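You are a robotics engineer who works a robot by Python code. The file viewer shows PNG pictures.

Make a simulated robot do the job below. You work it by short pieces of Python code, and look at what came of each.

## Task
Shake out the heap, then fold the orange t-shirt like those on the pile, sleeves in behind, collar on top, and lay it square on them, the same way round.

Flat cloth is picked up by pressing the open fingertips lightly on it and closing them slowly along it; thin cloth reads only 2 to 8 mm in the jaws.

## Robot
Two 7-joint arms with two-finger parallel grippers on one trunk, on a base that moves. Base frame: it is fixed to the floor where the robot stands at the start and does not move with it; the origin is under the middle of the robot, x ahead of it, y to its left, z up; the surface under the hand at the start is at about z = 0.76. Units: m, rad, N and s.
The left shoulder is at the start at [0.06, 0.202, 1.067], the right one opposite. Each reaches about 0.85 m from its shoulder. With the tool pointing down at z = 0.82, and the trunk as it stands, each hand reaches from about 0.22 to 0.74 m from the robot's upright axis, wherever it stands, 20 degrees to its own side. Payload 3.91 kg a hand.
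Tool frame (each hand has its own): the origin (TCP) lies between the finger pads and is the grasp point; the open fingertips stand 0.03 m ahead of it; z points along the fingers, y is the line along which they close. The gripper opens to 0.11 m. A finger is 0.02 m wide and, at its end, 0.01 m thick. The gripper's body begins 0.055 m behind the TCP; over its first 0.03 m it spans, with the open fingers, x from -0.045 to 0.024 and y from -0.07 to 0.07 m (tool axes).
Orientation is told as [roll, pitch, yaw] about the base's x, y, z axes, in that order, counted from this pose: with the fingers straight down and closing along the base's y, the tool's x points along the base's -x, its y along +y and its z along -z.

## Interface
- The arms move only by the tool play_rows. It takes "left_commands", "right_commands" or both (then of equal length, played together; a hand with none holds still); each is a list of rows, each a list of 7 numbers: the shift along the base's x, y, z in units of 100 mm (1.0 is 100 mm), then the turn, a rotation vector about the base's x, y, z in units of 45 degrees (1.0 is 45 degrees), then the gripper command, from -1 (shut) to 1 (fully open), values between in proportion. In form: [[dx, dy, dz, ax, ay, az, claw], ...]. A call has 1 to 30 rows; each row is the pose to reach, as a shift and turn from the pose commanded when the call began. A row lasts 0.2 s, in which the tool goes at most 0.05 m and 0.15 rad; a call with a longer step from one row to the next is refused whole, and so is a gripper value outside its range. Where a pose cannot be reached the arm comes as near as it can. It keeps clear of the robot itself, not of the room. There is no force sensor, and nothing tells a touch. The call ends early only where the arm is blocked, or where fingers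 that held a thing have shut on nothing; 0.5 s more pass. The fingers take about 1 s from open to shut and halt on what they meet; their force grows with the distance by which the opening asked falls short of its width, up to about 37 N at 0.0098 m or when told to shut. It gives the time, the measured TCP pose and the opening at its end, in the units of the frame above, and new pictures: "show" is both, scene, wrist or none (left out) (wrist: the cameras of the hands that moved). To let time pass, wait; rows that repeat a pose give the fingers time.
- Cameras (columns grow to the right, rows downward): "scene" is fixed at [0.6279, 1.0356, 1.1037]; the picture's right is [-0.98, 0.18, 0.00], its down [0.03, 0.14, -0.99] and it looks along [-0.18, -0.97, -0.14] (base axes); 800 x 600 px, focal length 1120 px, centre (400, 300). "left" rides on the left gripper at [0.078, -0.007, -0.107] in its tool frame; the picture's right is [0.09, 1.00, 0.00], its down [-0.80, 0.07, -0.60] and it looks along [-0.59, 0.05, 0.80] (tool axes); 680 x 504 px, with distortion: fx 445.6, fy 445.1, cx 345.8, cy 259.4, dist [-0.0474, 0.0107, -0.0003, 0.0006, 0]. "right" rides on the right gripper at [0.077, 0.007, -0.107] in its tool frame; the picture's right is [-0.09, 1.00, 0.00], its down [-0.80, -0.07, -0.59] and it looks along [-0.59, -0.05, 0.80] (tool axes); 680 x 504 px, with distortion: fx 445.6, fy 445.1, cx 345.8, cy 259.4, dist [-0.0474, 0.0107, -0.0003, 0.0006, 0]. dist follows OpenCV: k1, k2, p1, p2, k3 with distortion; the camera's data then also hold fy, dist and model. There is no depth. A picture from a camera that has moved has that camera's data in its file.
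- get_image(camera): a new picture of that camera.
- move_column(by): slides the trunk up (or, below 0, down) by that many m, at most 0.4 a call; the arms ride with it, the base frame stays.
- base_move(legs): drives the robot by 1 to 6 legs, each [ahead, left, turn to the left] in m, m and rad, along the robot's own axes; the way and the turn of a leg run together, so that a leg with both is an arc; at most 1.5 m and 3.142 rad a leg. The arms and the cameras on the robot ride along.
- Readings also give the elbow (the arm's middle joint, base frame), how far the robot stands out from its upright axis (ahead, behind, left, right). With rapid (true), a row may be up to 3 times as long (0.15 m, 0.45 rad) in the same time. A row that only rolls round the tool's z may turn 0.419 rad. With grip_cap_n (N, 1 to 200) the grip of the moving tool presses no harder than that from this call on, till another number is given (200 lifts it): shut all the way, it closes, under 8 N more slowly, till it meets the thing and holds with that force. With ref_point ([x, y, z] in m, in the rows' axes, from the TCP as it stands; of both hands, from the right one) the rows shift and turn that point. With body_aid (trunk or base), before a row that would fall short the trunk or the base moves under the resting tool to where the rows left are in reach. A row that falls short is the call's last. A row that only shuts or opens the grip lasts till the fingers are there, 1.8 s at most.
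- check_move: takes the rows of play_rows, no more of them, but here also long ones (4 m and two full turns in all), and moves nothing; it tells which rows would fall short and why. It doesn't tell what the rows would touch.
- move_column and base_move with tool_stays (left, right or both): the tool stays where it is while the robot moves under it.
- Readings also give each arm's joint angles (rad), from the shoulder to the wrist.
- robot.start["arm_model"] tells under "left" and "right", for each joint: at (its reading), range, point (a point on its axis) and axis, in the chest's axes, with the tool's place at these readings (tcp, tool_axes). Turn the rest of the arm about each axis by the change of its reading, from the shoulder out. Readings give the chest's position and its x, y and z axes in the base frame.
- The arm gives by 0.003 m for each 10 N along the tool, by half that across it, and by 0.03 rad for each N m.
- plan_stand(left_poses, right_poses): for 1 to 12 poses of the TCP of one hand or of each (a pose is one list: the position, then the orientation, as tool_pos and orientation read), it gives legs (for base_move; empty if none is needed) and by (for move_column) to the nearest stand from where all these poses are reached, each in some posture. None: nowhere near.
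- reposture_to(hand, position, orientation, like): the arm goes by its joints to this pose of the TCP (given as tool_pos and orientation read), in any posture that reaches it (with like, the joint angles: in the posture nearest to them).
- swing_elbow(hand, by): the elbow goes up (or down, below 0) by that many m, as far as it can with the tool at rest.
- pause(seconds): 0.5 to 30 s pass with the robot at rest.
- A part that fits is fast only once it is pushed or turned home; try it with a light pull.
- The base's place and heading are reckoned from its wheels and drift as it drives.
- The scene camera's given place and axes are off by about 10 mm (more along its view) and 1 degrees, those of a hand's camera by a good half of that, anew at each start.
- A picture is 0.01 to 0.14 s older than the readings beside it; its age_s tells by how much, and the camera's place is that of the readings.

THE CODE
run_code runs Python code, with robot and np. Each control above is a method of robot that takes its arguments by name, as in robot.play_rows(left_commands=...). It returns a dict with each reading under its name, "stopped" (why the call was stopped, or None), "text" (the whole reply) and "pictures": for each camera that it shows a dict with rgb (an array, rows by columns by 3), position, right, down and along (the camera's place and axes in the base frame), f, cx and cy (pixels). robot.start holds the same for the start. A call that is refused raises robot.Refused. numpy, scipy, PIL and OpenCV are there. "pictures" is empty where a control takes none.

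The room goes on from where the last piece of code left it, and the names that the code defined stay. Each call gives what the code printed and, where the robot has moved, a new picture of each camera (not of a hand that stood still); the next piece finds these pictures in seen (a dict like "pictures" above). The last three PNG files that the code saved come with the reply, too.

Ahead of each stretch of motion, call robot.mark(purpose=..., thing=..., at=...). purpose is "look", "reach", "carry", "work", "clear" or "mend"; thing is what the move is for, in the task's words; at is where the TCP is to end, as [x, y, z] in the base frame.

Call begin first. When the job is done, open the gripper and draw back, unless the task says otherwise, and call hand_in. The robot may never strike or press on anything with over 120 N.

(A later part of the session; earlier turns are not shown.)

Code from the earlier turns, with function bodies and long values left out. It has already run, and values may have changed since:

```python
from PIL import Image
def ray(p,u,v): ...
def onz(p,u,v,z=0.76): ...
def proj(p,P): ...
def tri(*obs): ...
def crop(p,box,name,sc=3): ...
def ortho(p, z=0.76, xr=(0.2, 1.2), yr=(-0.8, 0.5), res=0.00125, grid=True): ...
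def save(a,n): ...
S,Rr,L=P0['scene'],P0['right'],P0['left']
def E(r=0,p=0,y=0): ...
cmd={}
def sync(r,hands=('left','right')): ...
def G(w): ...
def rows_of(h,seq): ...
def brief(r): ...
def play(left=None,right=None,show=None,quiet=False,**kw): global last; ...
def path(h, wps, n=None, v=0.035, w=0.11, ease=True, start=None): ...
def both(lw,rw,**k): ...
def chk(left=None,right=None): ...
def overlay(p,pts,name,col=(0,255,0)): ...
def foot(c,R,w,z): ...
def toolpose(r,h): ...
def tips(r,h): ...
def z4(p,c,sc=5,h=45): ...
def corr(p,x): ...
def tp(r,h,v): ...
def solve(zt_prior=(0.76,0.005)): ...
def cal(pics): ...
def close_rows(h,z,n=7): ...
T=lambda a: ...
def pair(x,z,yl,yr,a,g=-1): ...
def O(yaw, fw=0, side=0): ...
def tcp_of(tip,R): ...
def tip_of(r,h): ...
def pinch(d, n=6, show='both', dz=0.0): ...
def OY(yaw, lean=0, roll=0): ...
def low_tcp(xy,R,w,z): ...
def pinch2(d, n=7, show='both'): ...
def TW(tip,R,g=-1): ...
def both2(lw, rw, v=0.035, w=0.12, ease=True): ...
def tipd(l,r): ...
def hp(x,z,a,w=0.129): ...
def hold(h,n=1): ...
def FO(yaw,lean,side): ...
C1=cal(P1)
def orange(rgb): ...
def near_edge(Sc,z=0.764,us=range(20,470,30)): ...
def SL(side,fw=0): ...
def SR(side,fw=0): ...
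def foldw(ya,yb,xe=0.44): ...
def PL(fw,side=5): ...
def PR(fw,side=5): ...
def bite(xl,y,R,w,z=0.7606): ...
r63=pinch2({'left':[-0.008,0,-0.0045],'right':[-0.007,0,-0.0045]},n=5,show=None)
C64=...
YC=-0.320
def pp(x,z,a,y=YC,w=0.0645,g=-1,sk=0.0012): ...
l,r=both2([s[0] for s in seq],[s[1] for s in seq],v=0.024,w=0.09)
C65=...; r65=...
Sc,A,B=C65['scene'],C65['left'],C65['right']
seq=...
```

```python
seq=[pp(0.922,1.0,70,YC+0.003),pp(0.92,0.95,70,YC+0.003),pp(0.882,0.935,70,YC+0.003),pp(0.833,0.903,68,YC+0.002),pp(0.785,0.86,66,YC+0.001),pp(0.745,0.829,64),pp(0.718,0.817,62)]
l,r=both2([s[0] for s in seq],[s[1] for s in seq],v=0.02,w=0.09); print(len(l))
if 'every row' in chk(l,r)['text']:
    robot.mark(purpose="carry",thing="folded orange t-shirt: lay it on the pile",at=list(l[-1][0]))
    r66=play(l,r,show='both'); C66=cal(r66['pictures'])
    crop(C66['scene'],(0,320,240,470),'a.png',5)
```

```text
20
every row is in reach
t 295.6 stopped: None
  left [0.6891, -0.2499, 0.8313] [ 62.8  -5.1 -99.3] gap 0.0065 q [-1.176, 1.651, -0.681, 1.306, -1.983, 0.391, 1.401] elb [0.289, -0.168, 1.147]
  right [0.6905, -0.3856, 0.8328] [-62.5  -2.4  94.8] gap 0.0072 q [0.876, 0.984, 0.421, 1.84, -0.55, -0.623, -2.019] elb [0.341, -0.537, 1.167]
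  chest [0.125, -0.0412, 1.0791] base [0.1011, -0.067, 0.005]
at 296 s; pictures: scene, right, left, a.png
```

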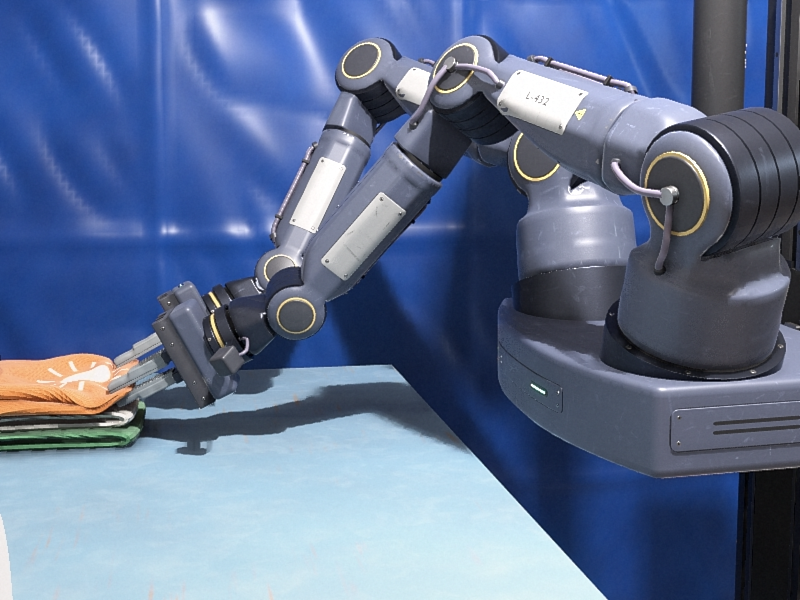

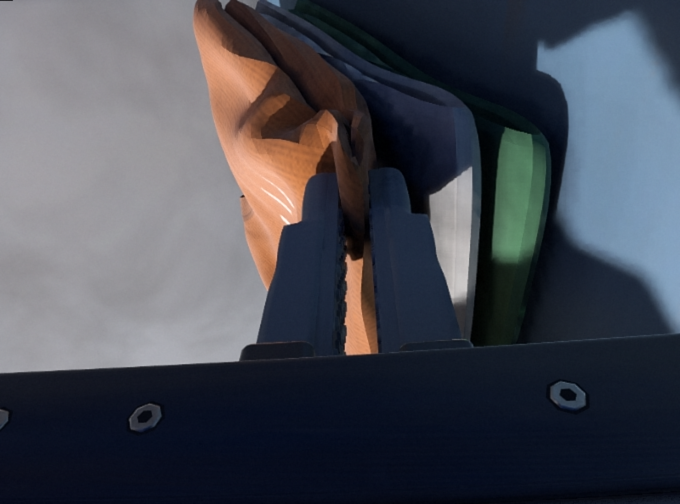

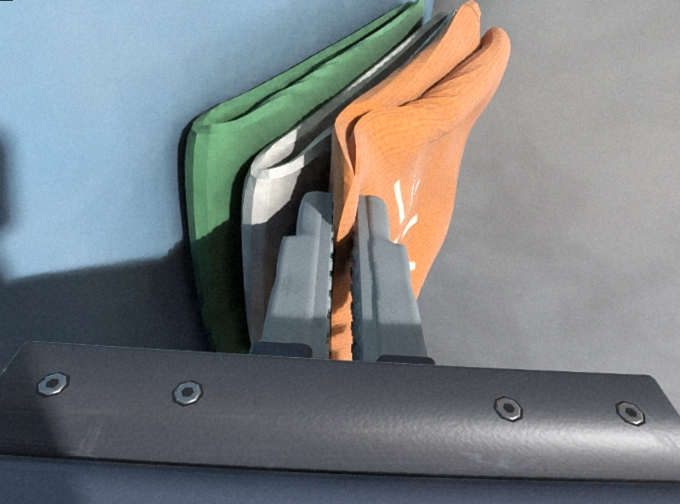

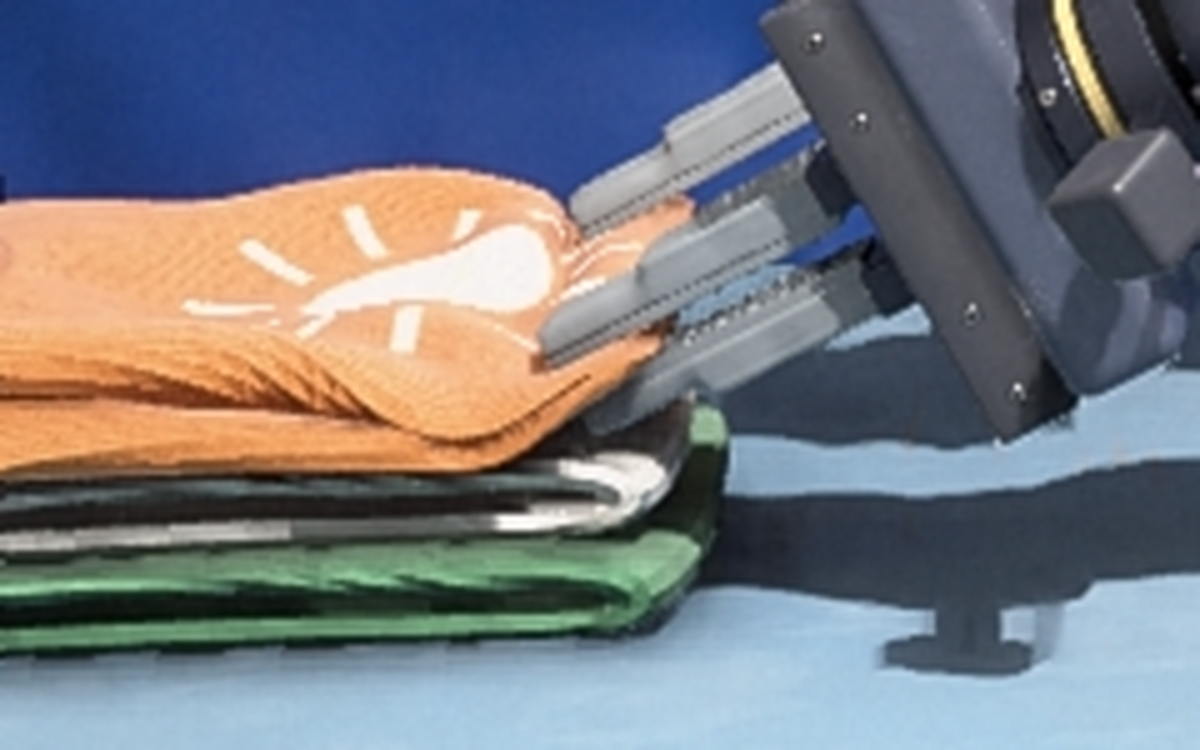

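```python
Sc,A,B=C66['scene'],C66['left'],C66['right']
print(tip_of(r66,'left'),tip_of(r66,'right'))
print('orange apex left corner',tri((A,340,118),(Sc,130,391)))
print('white near-left',onz(A,255,172,0.79),'green near-left',onz(A,195,128,0.772))
for uv in[(380,85),(420,55),(460,10)]: print('orange L lower edge',onz(A,*uv,0.803))
for uv in[(300,140),(380,70),(430,20)]: print('white L edge',onz(A,*uv,0.79))
for uv in[(350,85),(290,35),(235,0)]: print('orange R lower edge',onz(B,*uv,0.803))
for uv in[(455,100),(380,70),(300,25)]: print('white R edge',onz(B,*uv,0.79))
crop(A,(170,0,520,260),'a.png',3); crop(B,(180,0,560,260),'b.png',3)
```

```text
[ 0.7152 -0.2554  0.8176] [ 0.717  -0.3828  0.819 ]
orange apex left corner (array([ 0.6934, -0.2046,  0.8274]), [0.003383410093424302, 0.003383410093424219])
white near-left [ 0.703  -0.2402  0.79  ] green near-left [ 0.6976 -0.2279  0.772 ]
orange L lower edge [ 0.7682 -0.2315  0.803 ]
orange L lower edge [ 0.8128 -0.2337  0.803 ]
orange L lower edge [ 0.8675 -0.2267  0.803 ]
white L edge [ 0.7302 -0.2422  0.79  ]
white L edge [ 0.7984 -0.2397  0.79  ]
white L edge [ 0.8601 -0.2332  0.79  ]
orange R lower edge [ 0.7479 -0.4066  0.803 ]
orange R lower edge [ 0.7998 -0.4127  0.803 ]
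orange R lower edge [ 0.8772 -0.4159  0.803 ]
white R edge [ 0.7088 -0.4103  0.79  ]
white R edge [ 0.7498 -0.4081  0.79  ]
white R edge [ 0.8207 -0.4105  0.79  ]
at 296 s; pictures: a.png, b.png
```

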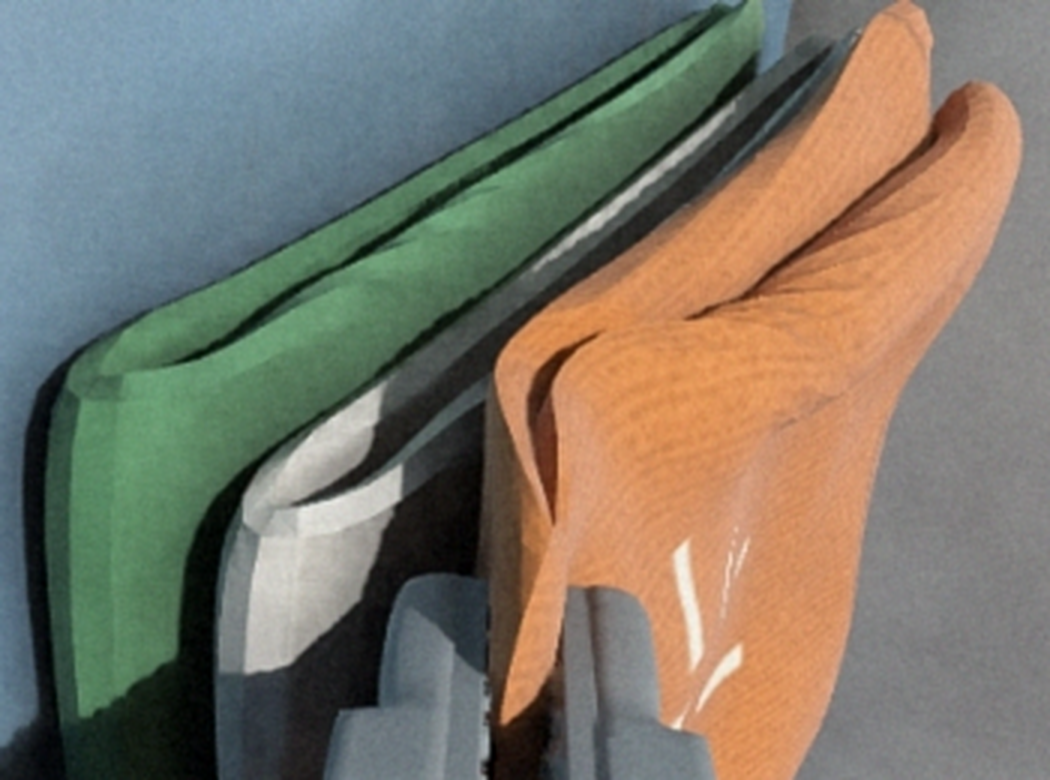

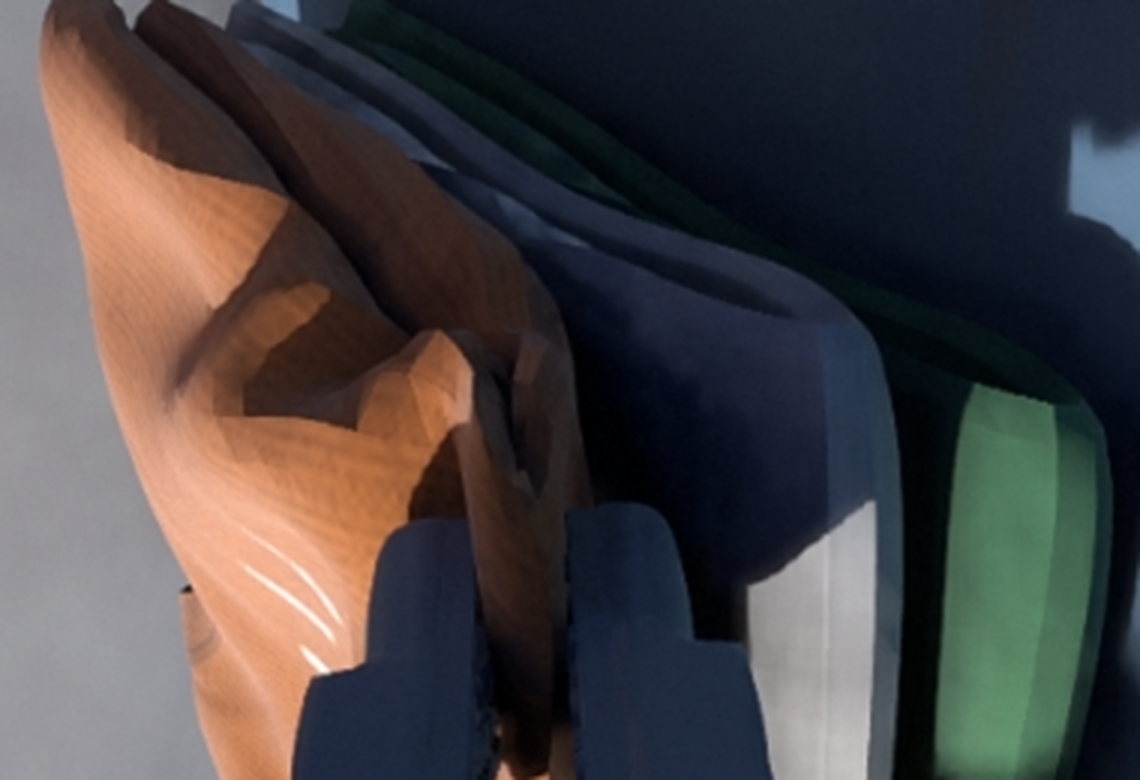

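```python
s=pp(0.709,0.815,62)
l,r=both2([s[0]],[s[1]],v=0.004)
play(l,r,quiet=True)
robot.mark(purpose="clear",thing="folded orange t-shirt: let go on the pile",at=[0.60,-0.24,0.95])
up=np.array([np.cos(np.radians(62)),0,np.sin(np.radians(62))])
l0=[(cmd['left']['p']+up*0.002*k,cmd['left']['R'],G(0.007+0.006*k)) for k in(1,2,3,4)]
r0=[(cmd['right']['p']+up*0.002*k,cmd['right']['R'],G(0.007+0.006*k)) for k in(1,2,3,4)]
play(l0,r0,show=None)
g=G(0.031)
l,r=both2([(cmd['left']['p']+[-0.05,0,0.006],cmd['left']['R'],g)],[(cmd['right']['p']+[-0.05,0,0.006],cmd['right']['R'],g)],v=0.012)
if 'every row' in chk(l,r)['text']:
    r67=play(l,r,show='both'); C67=cal(r67['pictures'])
    crop(C67['scene'],(0,320,240,470),'a.png',5)
```

```text
t 297.8 stopped: None
  left [0.6839, -0.2494, 0.8369] [ 62.9  -4.9 -99.6] gap 0.0308 q [-1.187, 1.632, -0.672, 1.333, -1.997, 0.401, 1.403] elb [0.286, -0.167, 1.154]
  right [0.6845, -0.3851, 0.8376] [-62.2  -2.4  94.6] gap 0.0312 q [0.876, 0.962, 0.412, 1.868, -0.543, -0.632, -2.016] elb [0.338, -0.536, 1.175]
  chest [0.1249, -0.0412, 1.0791] base [0.1011, -0.067, 0.005]
every row is in reach
t 299.3 stopped: None
  left [0.6336, -0.2501, 0.8431] [ 62.9  -4.9 -99.6] gap 0.0308 q [-1.293, 1.585, -0.621, 1.48, -1.993, 0.469, 1.454] elb [0.252, -0.173, 1.1731]
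  right [0.6345, -0.3853, 0.844] [-62.2  -2.4  94.7] gap 0.0312 q [0.963, 0.904, 0.405, 2.025, -0.593, -0.717, -2.026] elb [0.312, -0.546, 1.188]
  chest [0.1246, -0.0412, 1.0795] base [0.101, -0.067, 0.005]
at 299 s; pictures: scene, right, left, a.png
```

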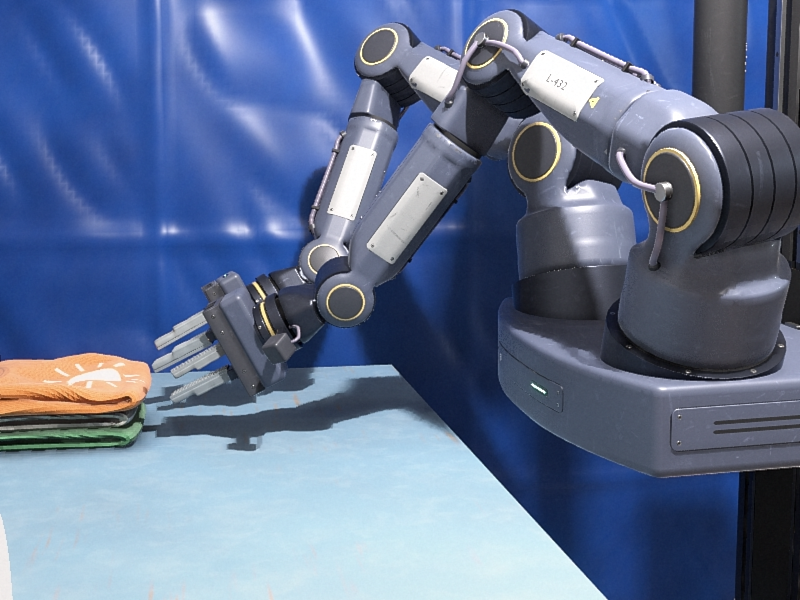

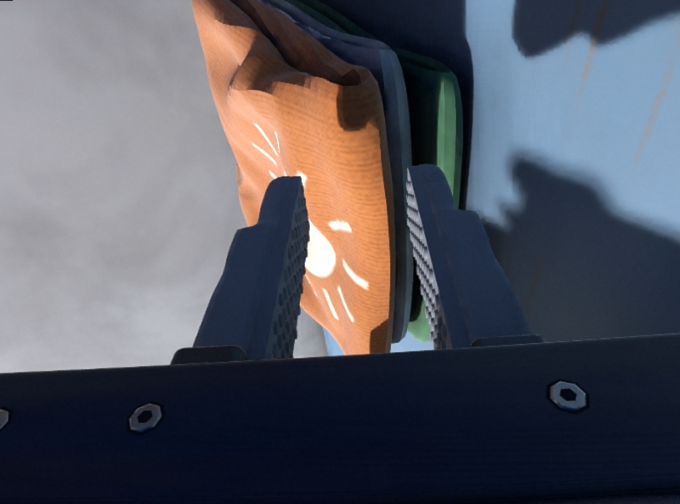

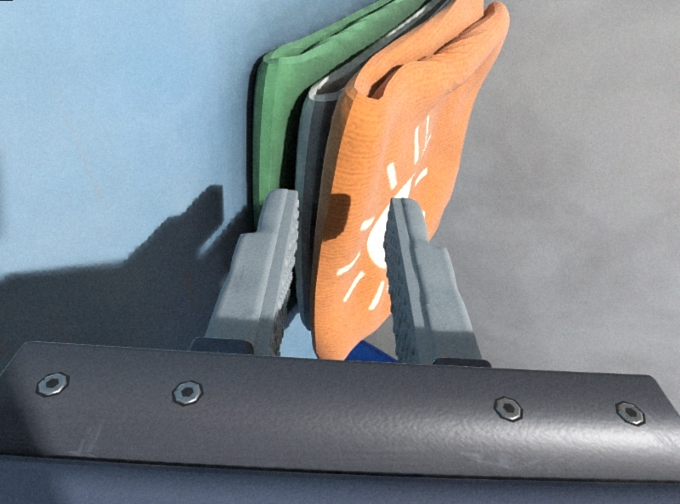

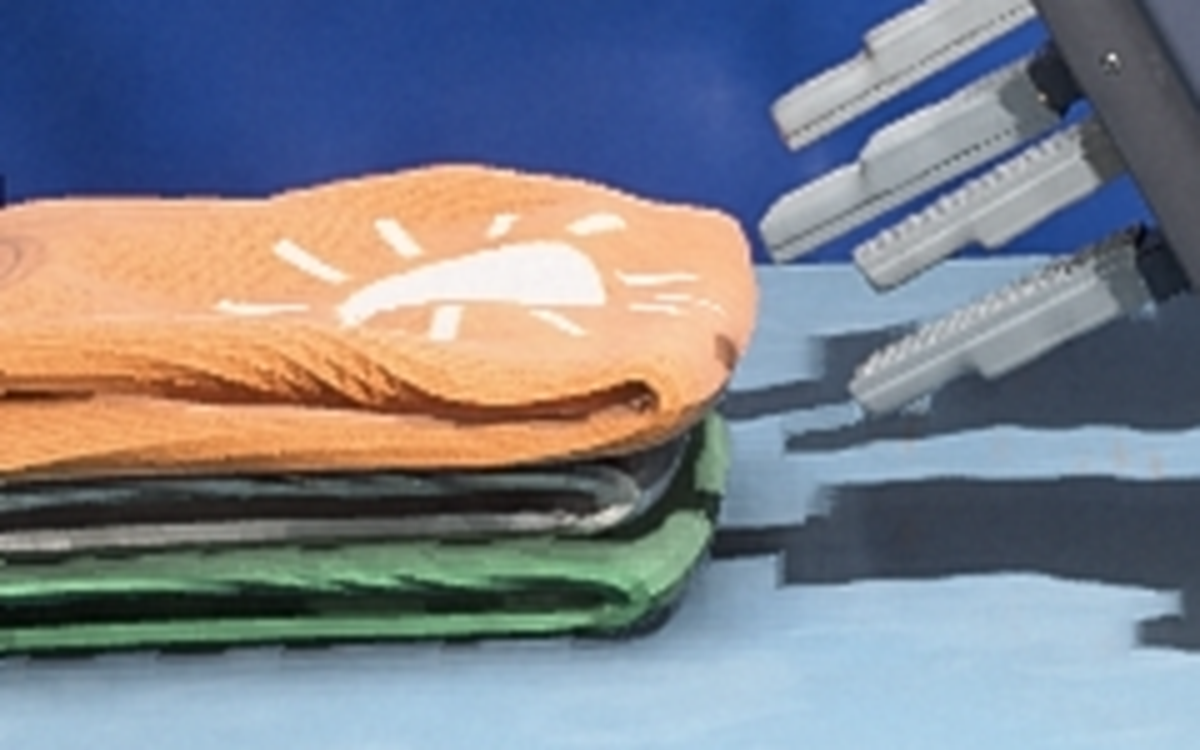

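```python
l,r=both2([([0.61,-0.20,0.93],PL(45,8),G(.06)),([0.56,-0.06,1.02],PL(20,4),G(.1)),([0.52,0.02,1.04],PL(8,0),1)],[([0.62,-0.385,0.93],PR(45,4),G(.06)),([0.62,-0.35,1.02],O(45,22),G(.1)),([0.63,-0.32,1.06],O(0,3),1)],v=0.035,w=0.13)
if 'every row' in chk(l,r)['text']:
    robot.mark(purpose="clear",thing="folded orange t-shirt: draw back from the pile",at=[0.63,-0.32,1.06])
    r68=play(l,r,show='both'); C68=cal(r68['pictures'])
    o=ortho(C68['right'],z=0.82,xr=(0.64,0.96),yr=(-0.48,-0.16),res=0.0004); save(o,'a.png')
    crop(C68['scene'],(0,320,240,470),'b.png',5)
```

```text
every row is in reach
t 304.2 stopped: None
  left [0.519, 0.0208, 1.0406] [  8.8  -0.2 -89.9] gap 0.1098 q [-1.536, 0.923, -1.452, 1.915, -2.529, -1.028, 1.438] elb [0.169, -0.05, 1.351]
  right [0.6268, -0.3186, 1.0618] [-0.3 -3.5  0. ] gap 0.1098 q [-0.731, 0.682, -1.216, 1.517, 0.386, 1.161, -0.463] elb [0.318, -0.225, 1.362]
  chest [0.1249, -0.04, 1.0803] base [0.1011, -0.067, 0.005]
at 304 s; pictures: scene, right, left, a.png, b.png
```

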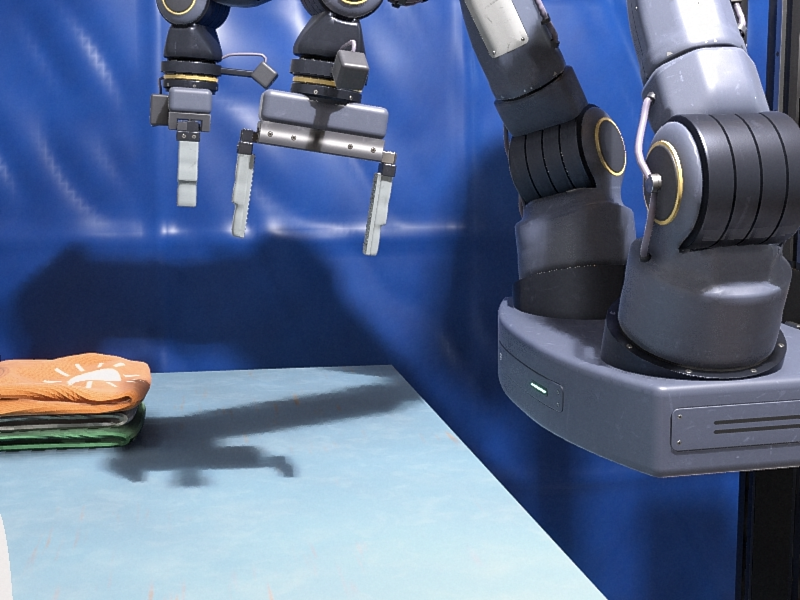

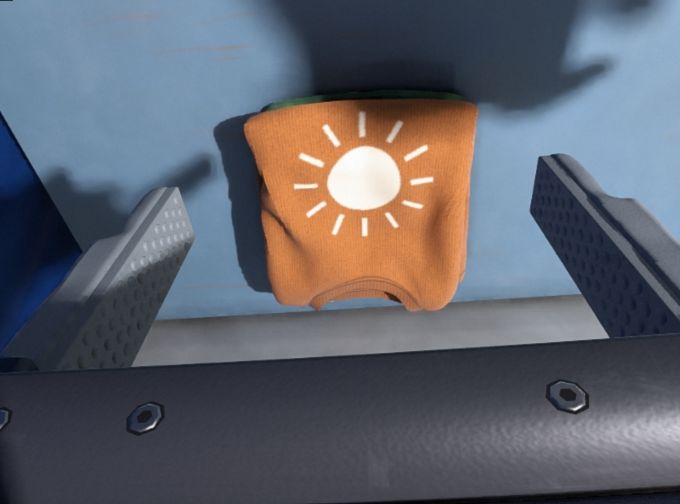

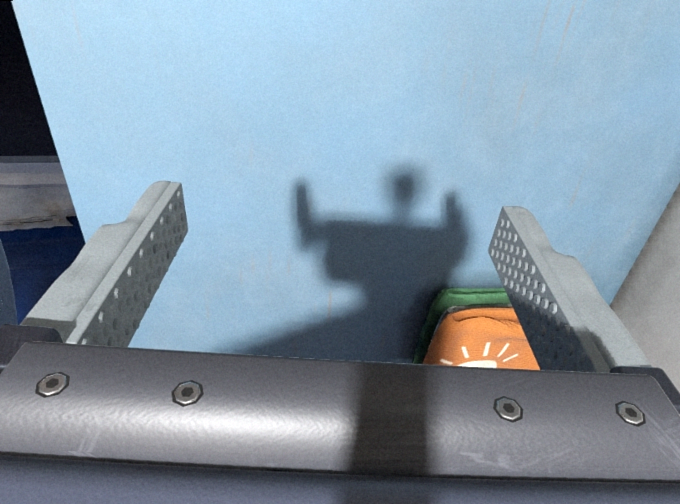

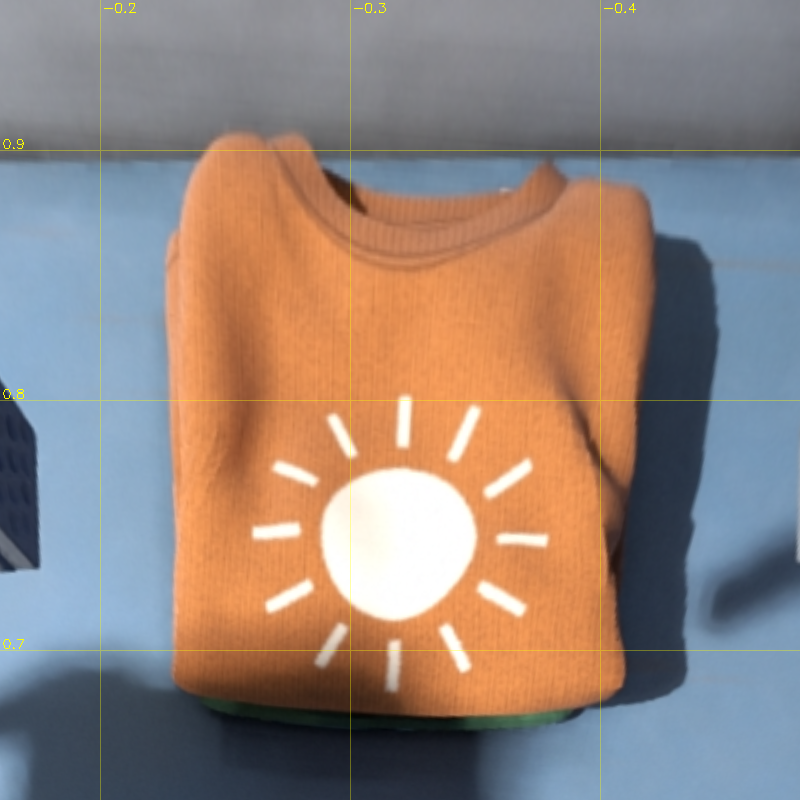

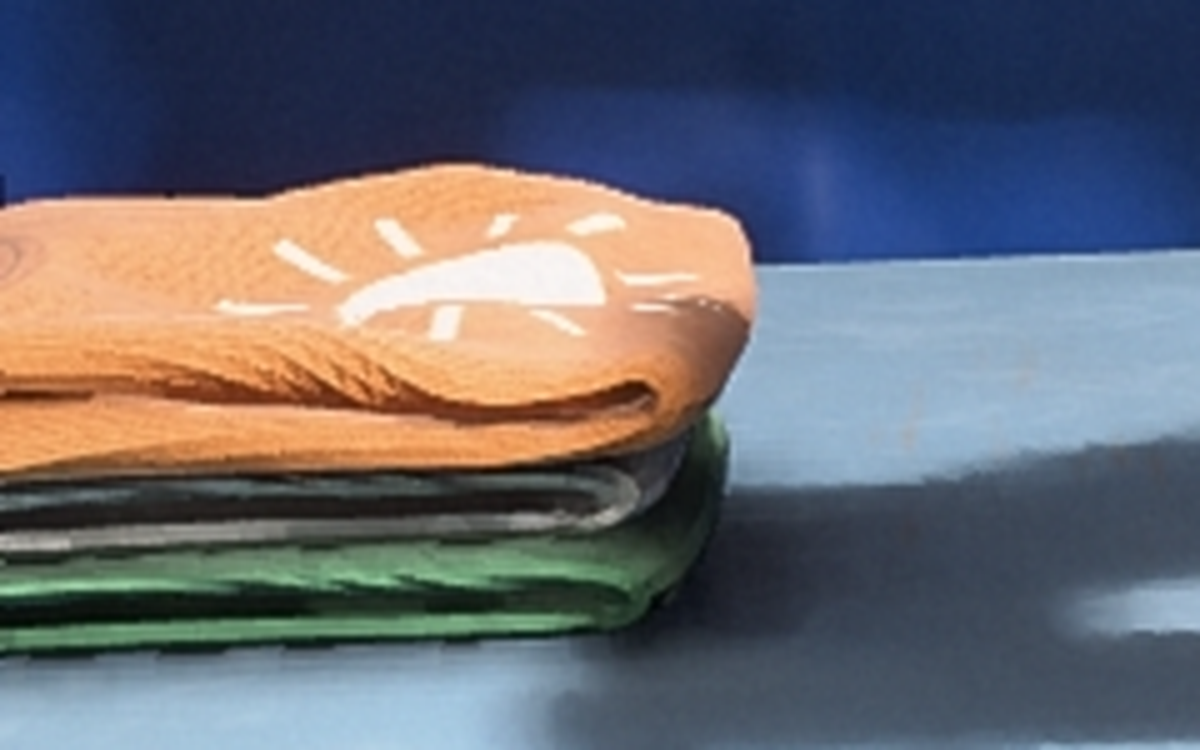

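```python
B,Sc,A=C68['right'],C68['scene'],C68['left']
print('ray to collar tip',tri((B,365,236),(Sc,44,381)))
print('ray near-left',tri((B,401,122),(Sc,116,387)))
print('ray left',tri((B,433,180),(Sc,89,387),(A,487,343)))
print('ray right',tri((B,294,187),(Sc,102,363)))
for y in(-0.37,-0.39,-0.41):
    o,d=ray(Sc,92,353); o2,d2=ray(Sc,20,360); print('bump',o+d*(y-o[1])/d[1],'right shoulder side',o2+d2*(y-o2[1])/d2[1])
for y in(-0.235,-0.25):
    o,d=ray(Sc,20,385); print('left ridge',o+d*(y-o[1])/d[1])
print('left shoulder',tri((B,435,310),(C67['left'],505,8)),tri((B,430,311),(C66['left'],503,30)))
print('green corners now/then',onz(B,470,97,0.768),onz(B,262,112,0.768),onz(C1['right'],408,123,0.768),onz(C1['right'],224,132,0.768))
crop(B,(225,80,495,325),'a.png',4)
save(np.vstack([np.array(Image.fromarray(p['rgb']).crop((0,340,200,460)).resize((1000,600),Image.LANCZOS)) for p in(S,Sc)]),'b.png')
```

```text
ray to collar tip (array([ 0.8008, -0.3214,  0.8209]), [0.0005825672407031309, 0.000582567240702814])
ray near-left (array([ 0.7069, -0.2863,  0.8144]), [0.008919813011464836, 0.008919813011464632])
ray left (array([ 0.7441, -0.2618,  0.8253]), [0.0007796703291549975, 0.0012440545295212596, 0.0006942880097956399])
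ray right (array([ 0.7381, -0.3765,  0.8298]), [0.000935399646837679, 0.0009353996468376553])
bump [ 0.7483 -0.37    0.8436] right shoulder side [ 0.8338 -0.37    0.8375]
bump [ 0.7501 -0.39    0.8398] right shoulder side [ 0.8368 -0.39    0.8337]
bump [ 0.7519 -0.41    0.8361] right shoulder side [ 0.8398 -0.41    0.8298]
left ridge [ 0.8147 -0.235   0.8352]
left ridge [ 0.817 -0.25   0.832]
left shoulder (array([ 0.9086, -0.2502,  0.821 ]), [0.003280685277410528, 0.003280685277410502]) (array([ 0.9166, -0.2518,  0.8174]), [0.006794319964459006, 0.006794319964459055])
green corners now/then [ 0.6992 -0.2229  0.768 ] [ 0.6968 -0.4045  0.768 ] [ 0.698  -0.2276  0.768 ] [ 0.6915 -0.3984  0.768 ]
at 304 s; pictures: a.png, b.png
```

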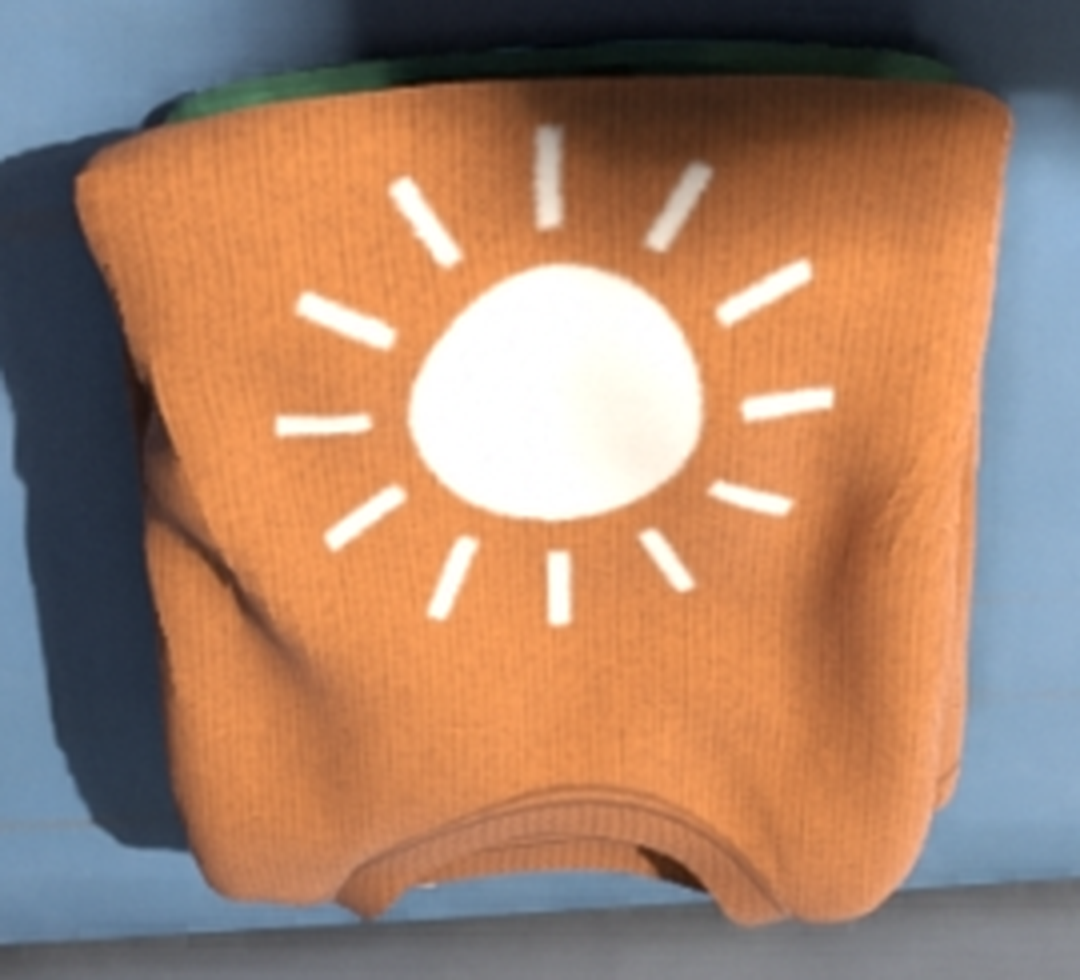

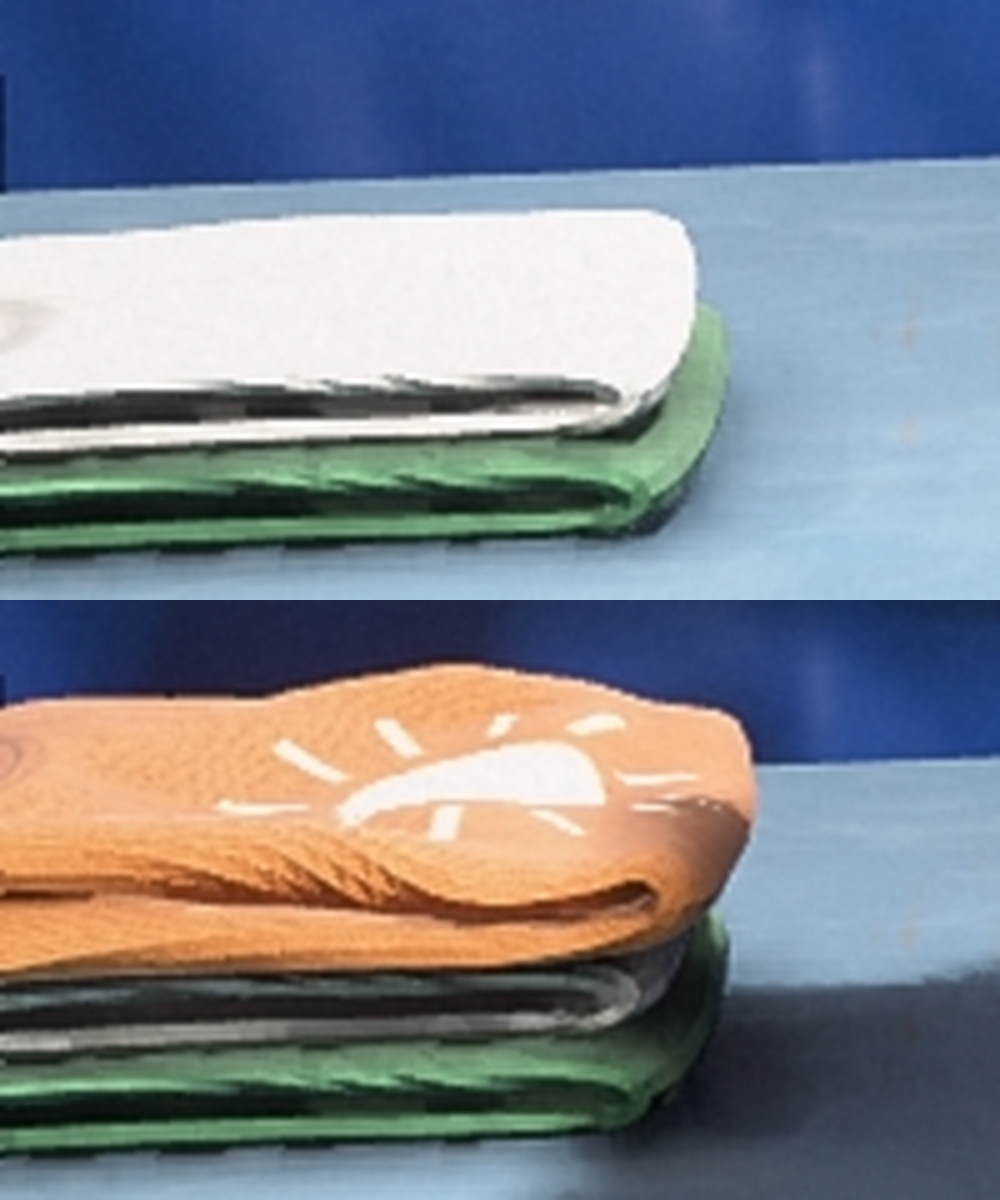

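```python
Rs=O(0,25); g=G(0.013)
def sp(x,z,y=-0.391): return (low_tcp([x,y],Rs,0.013,z),Rs,g)
r=path('right',[([0.665,-0.37,0.94],O(0,17),G(.04)),sp(0.71,0.845),sp(0.718,0.823)],v=0.03)
r+=path('right',[sp(0.76,0.8215),sp(0.82,0.8205,-0.393),sp(0.858,0.8205,-0.394),sp(0.865,0.85,-0.394)],v=0.014,start=dict(p=r[-1][0],R=Rs,g=g))
r2_=path('right',[([0.76,-0.36,0.97],O(0,16),G(.07)),([0.63,-0.32,1.06],O(0,3),1)],v=0.036,start=dict(p=r[-1][0],R=Rs,g=g))
print(len(r),len(r2_))
if 'every row' in chk(None,r[:30])['text']:
    robot.mark(purpose="work",thing="folded orange t-shirt: smooth it on the pile",at=list(r[-2][0]))
    rr=play(right=r,quiet=True)
    if not rr['stopped']:
        robot.mark(purpose="clear",thing="folded orange t-shirt: draw back",at=[0.63,-0.32,1.06])
        r69=play(right=r2_,show='both'); C69=cal(r69['pictures'])
        save(ortho(C69['right'],z=0.82,xr=(0.64,0.96),yr=(-0.48,-0.16),res=0.0004),'a.png')
        crop(C69['scene'],(0,320,240,470),'b.png',5)
```

```text
23 10
every row is in reach
t 312.7 stopped: None
  left [0.5192, 0.0209, 1.0406] [  8.8  -0.2 -89.9] gap 0.1098 q [-1.536, 0.922, -1.454, 1.915, -2.531, -1.03, 1.44] elb [0.169, -0.05, 1.351]
  right [0.6272, -0.318, 1.0613] [-0.4 -3.3  0.1] gap 0.1094 q [-0.73, 0.684, -1.215, 1.513, 0.382, 1.166, -0.461] elb [0.319, -0.225, 1.361]
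  chest [0.125, -0.04, 1.0797] base [0.1011, -0.067, 0.005]
at 313 s; pictures: scene, a.png, b.png
```

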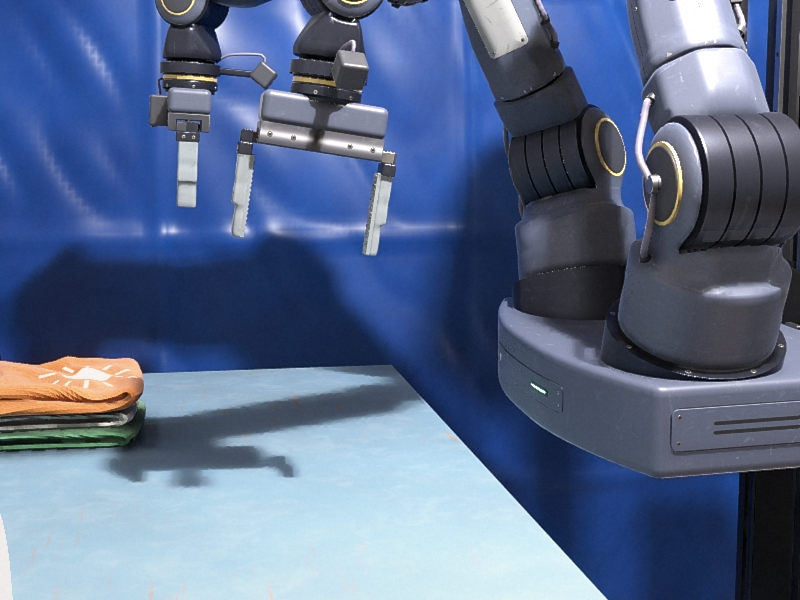

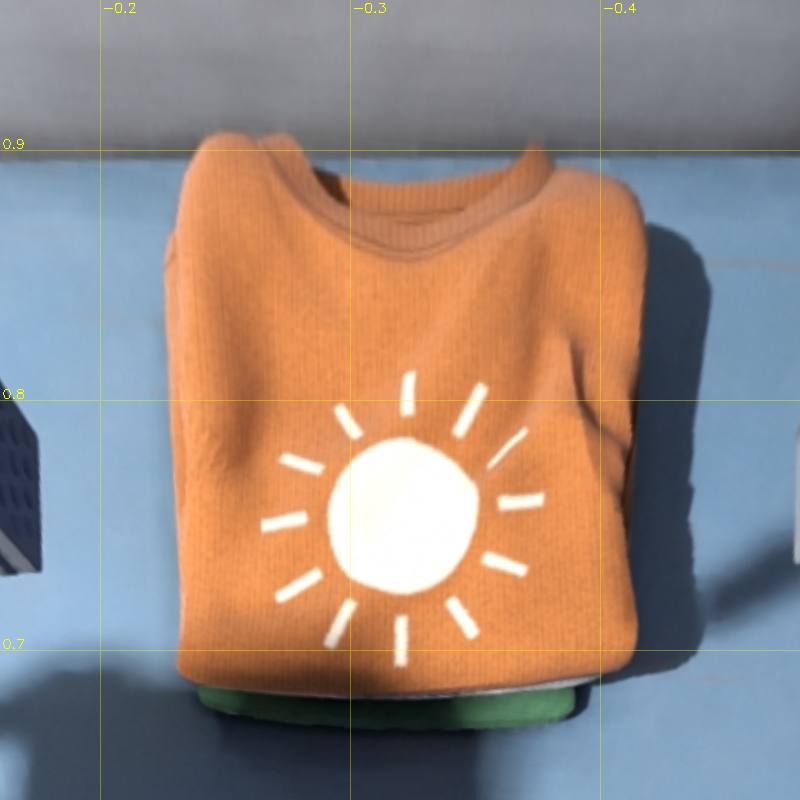

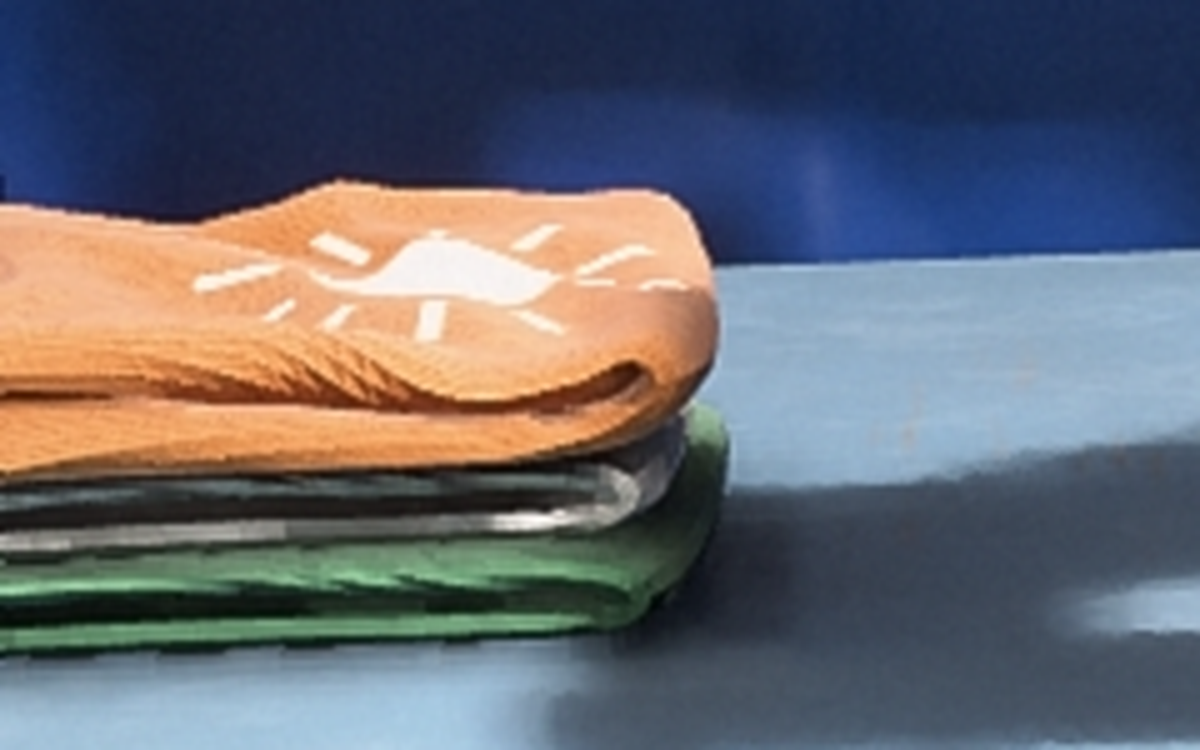

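Request:
hand_in()

```text
Handed in.
```

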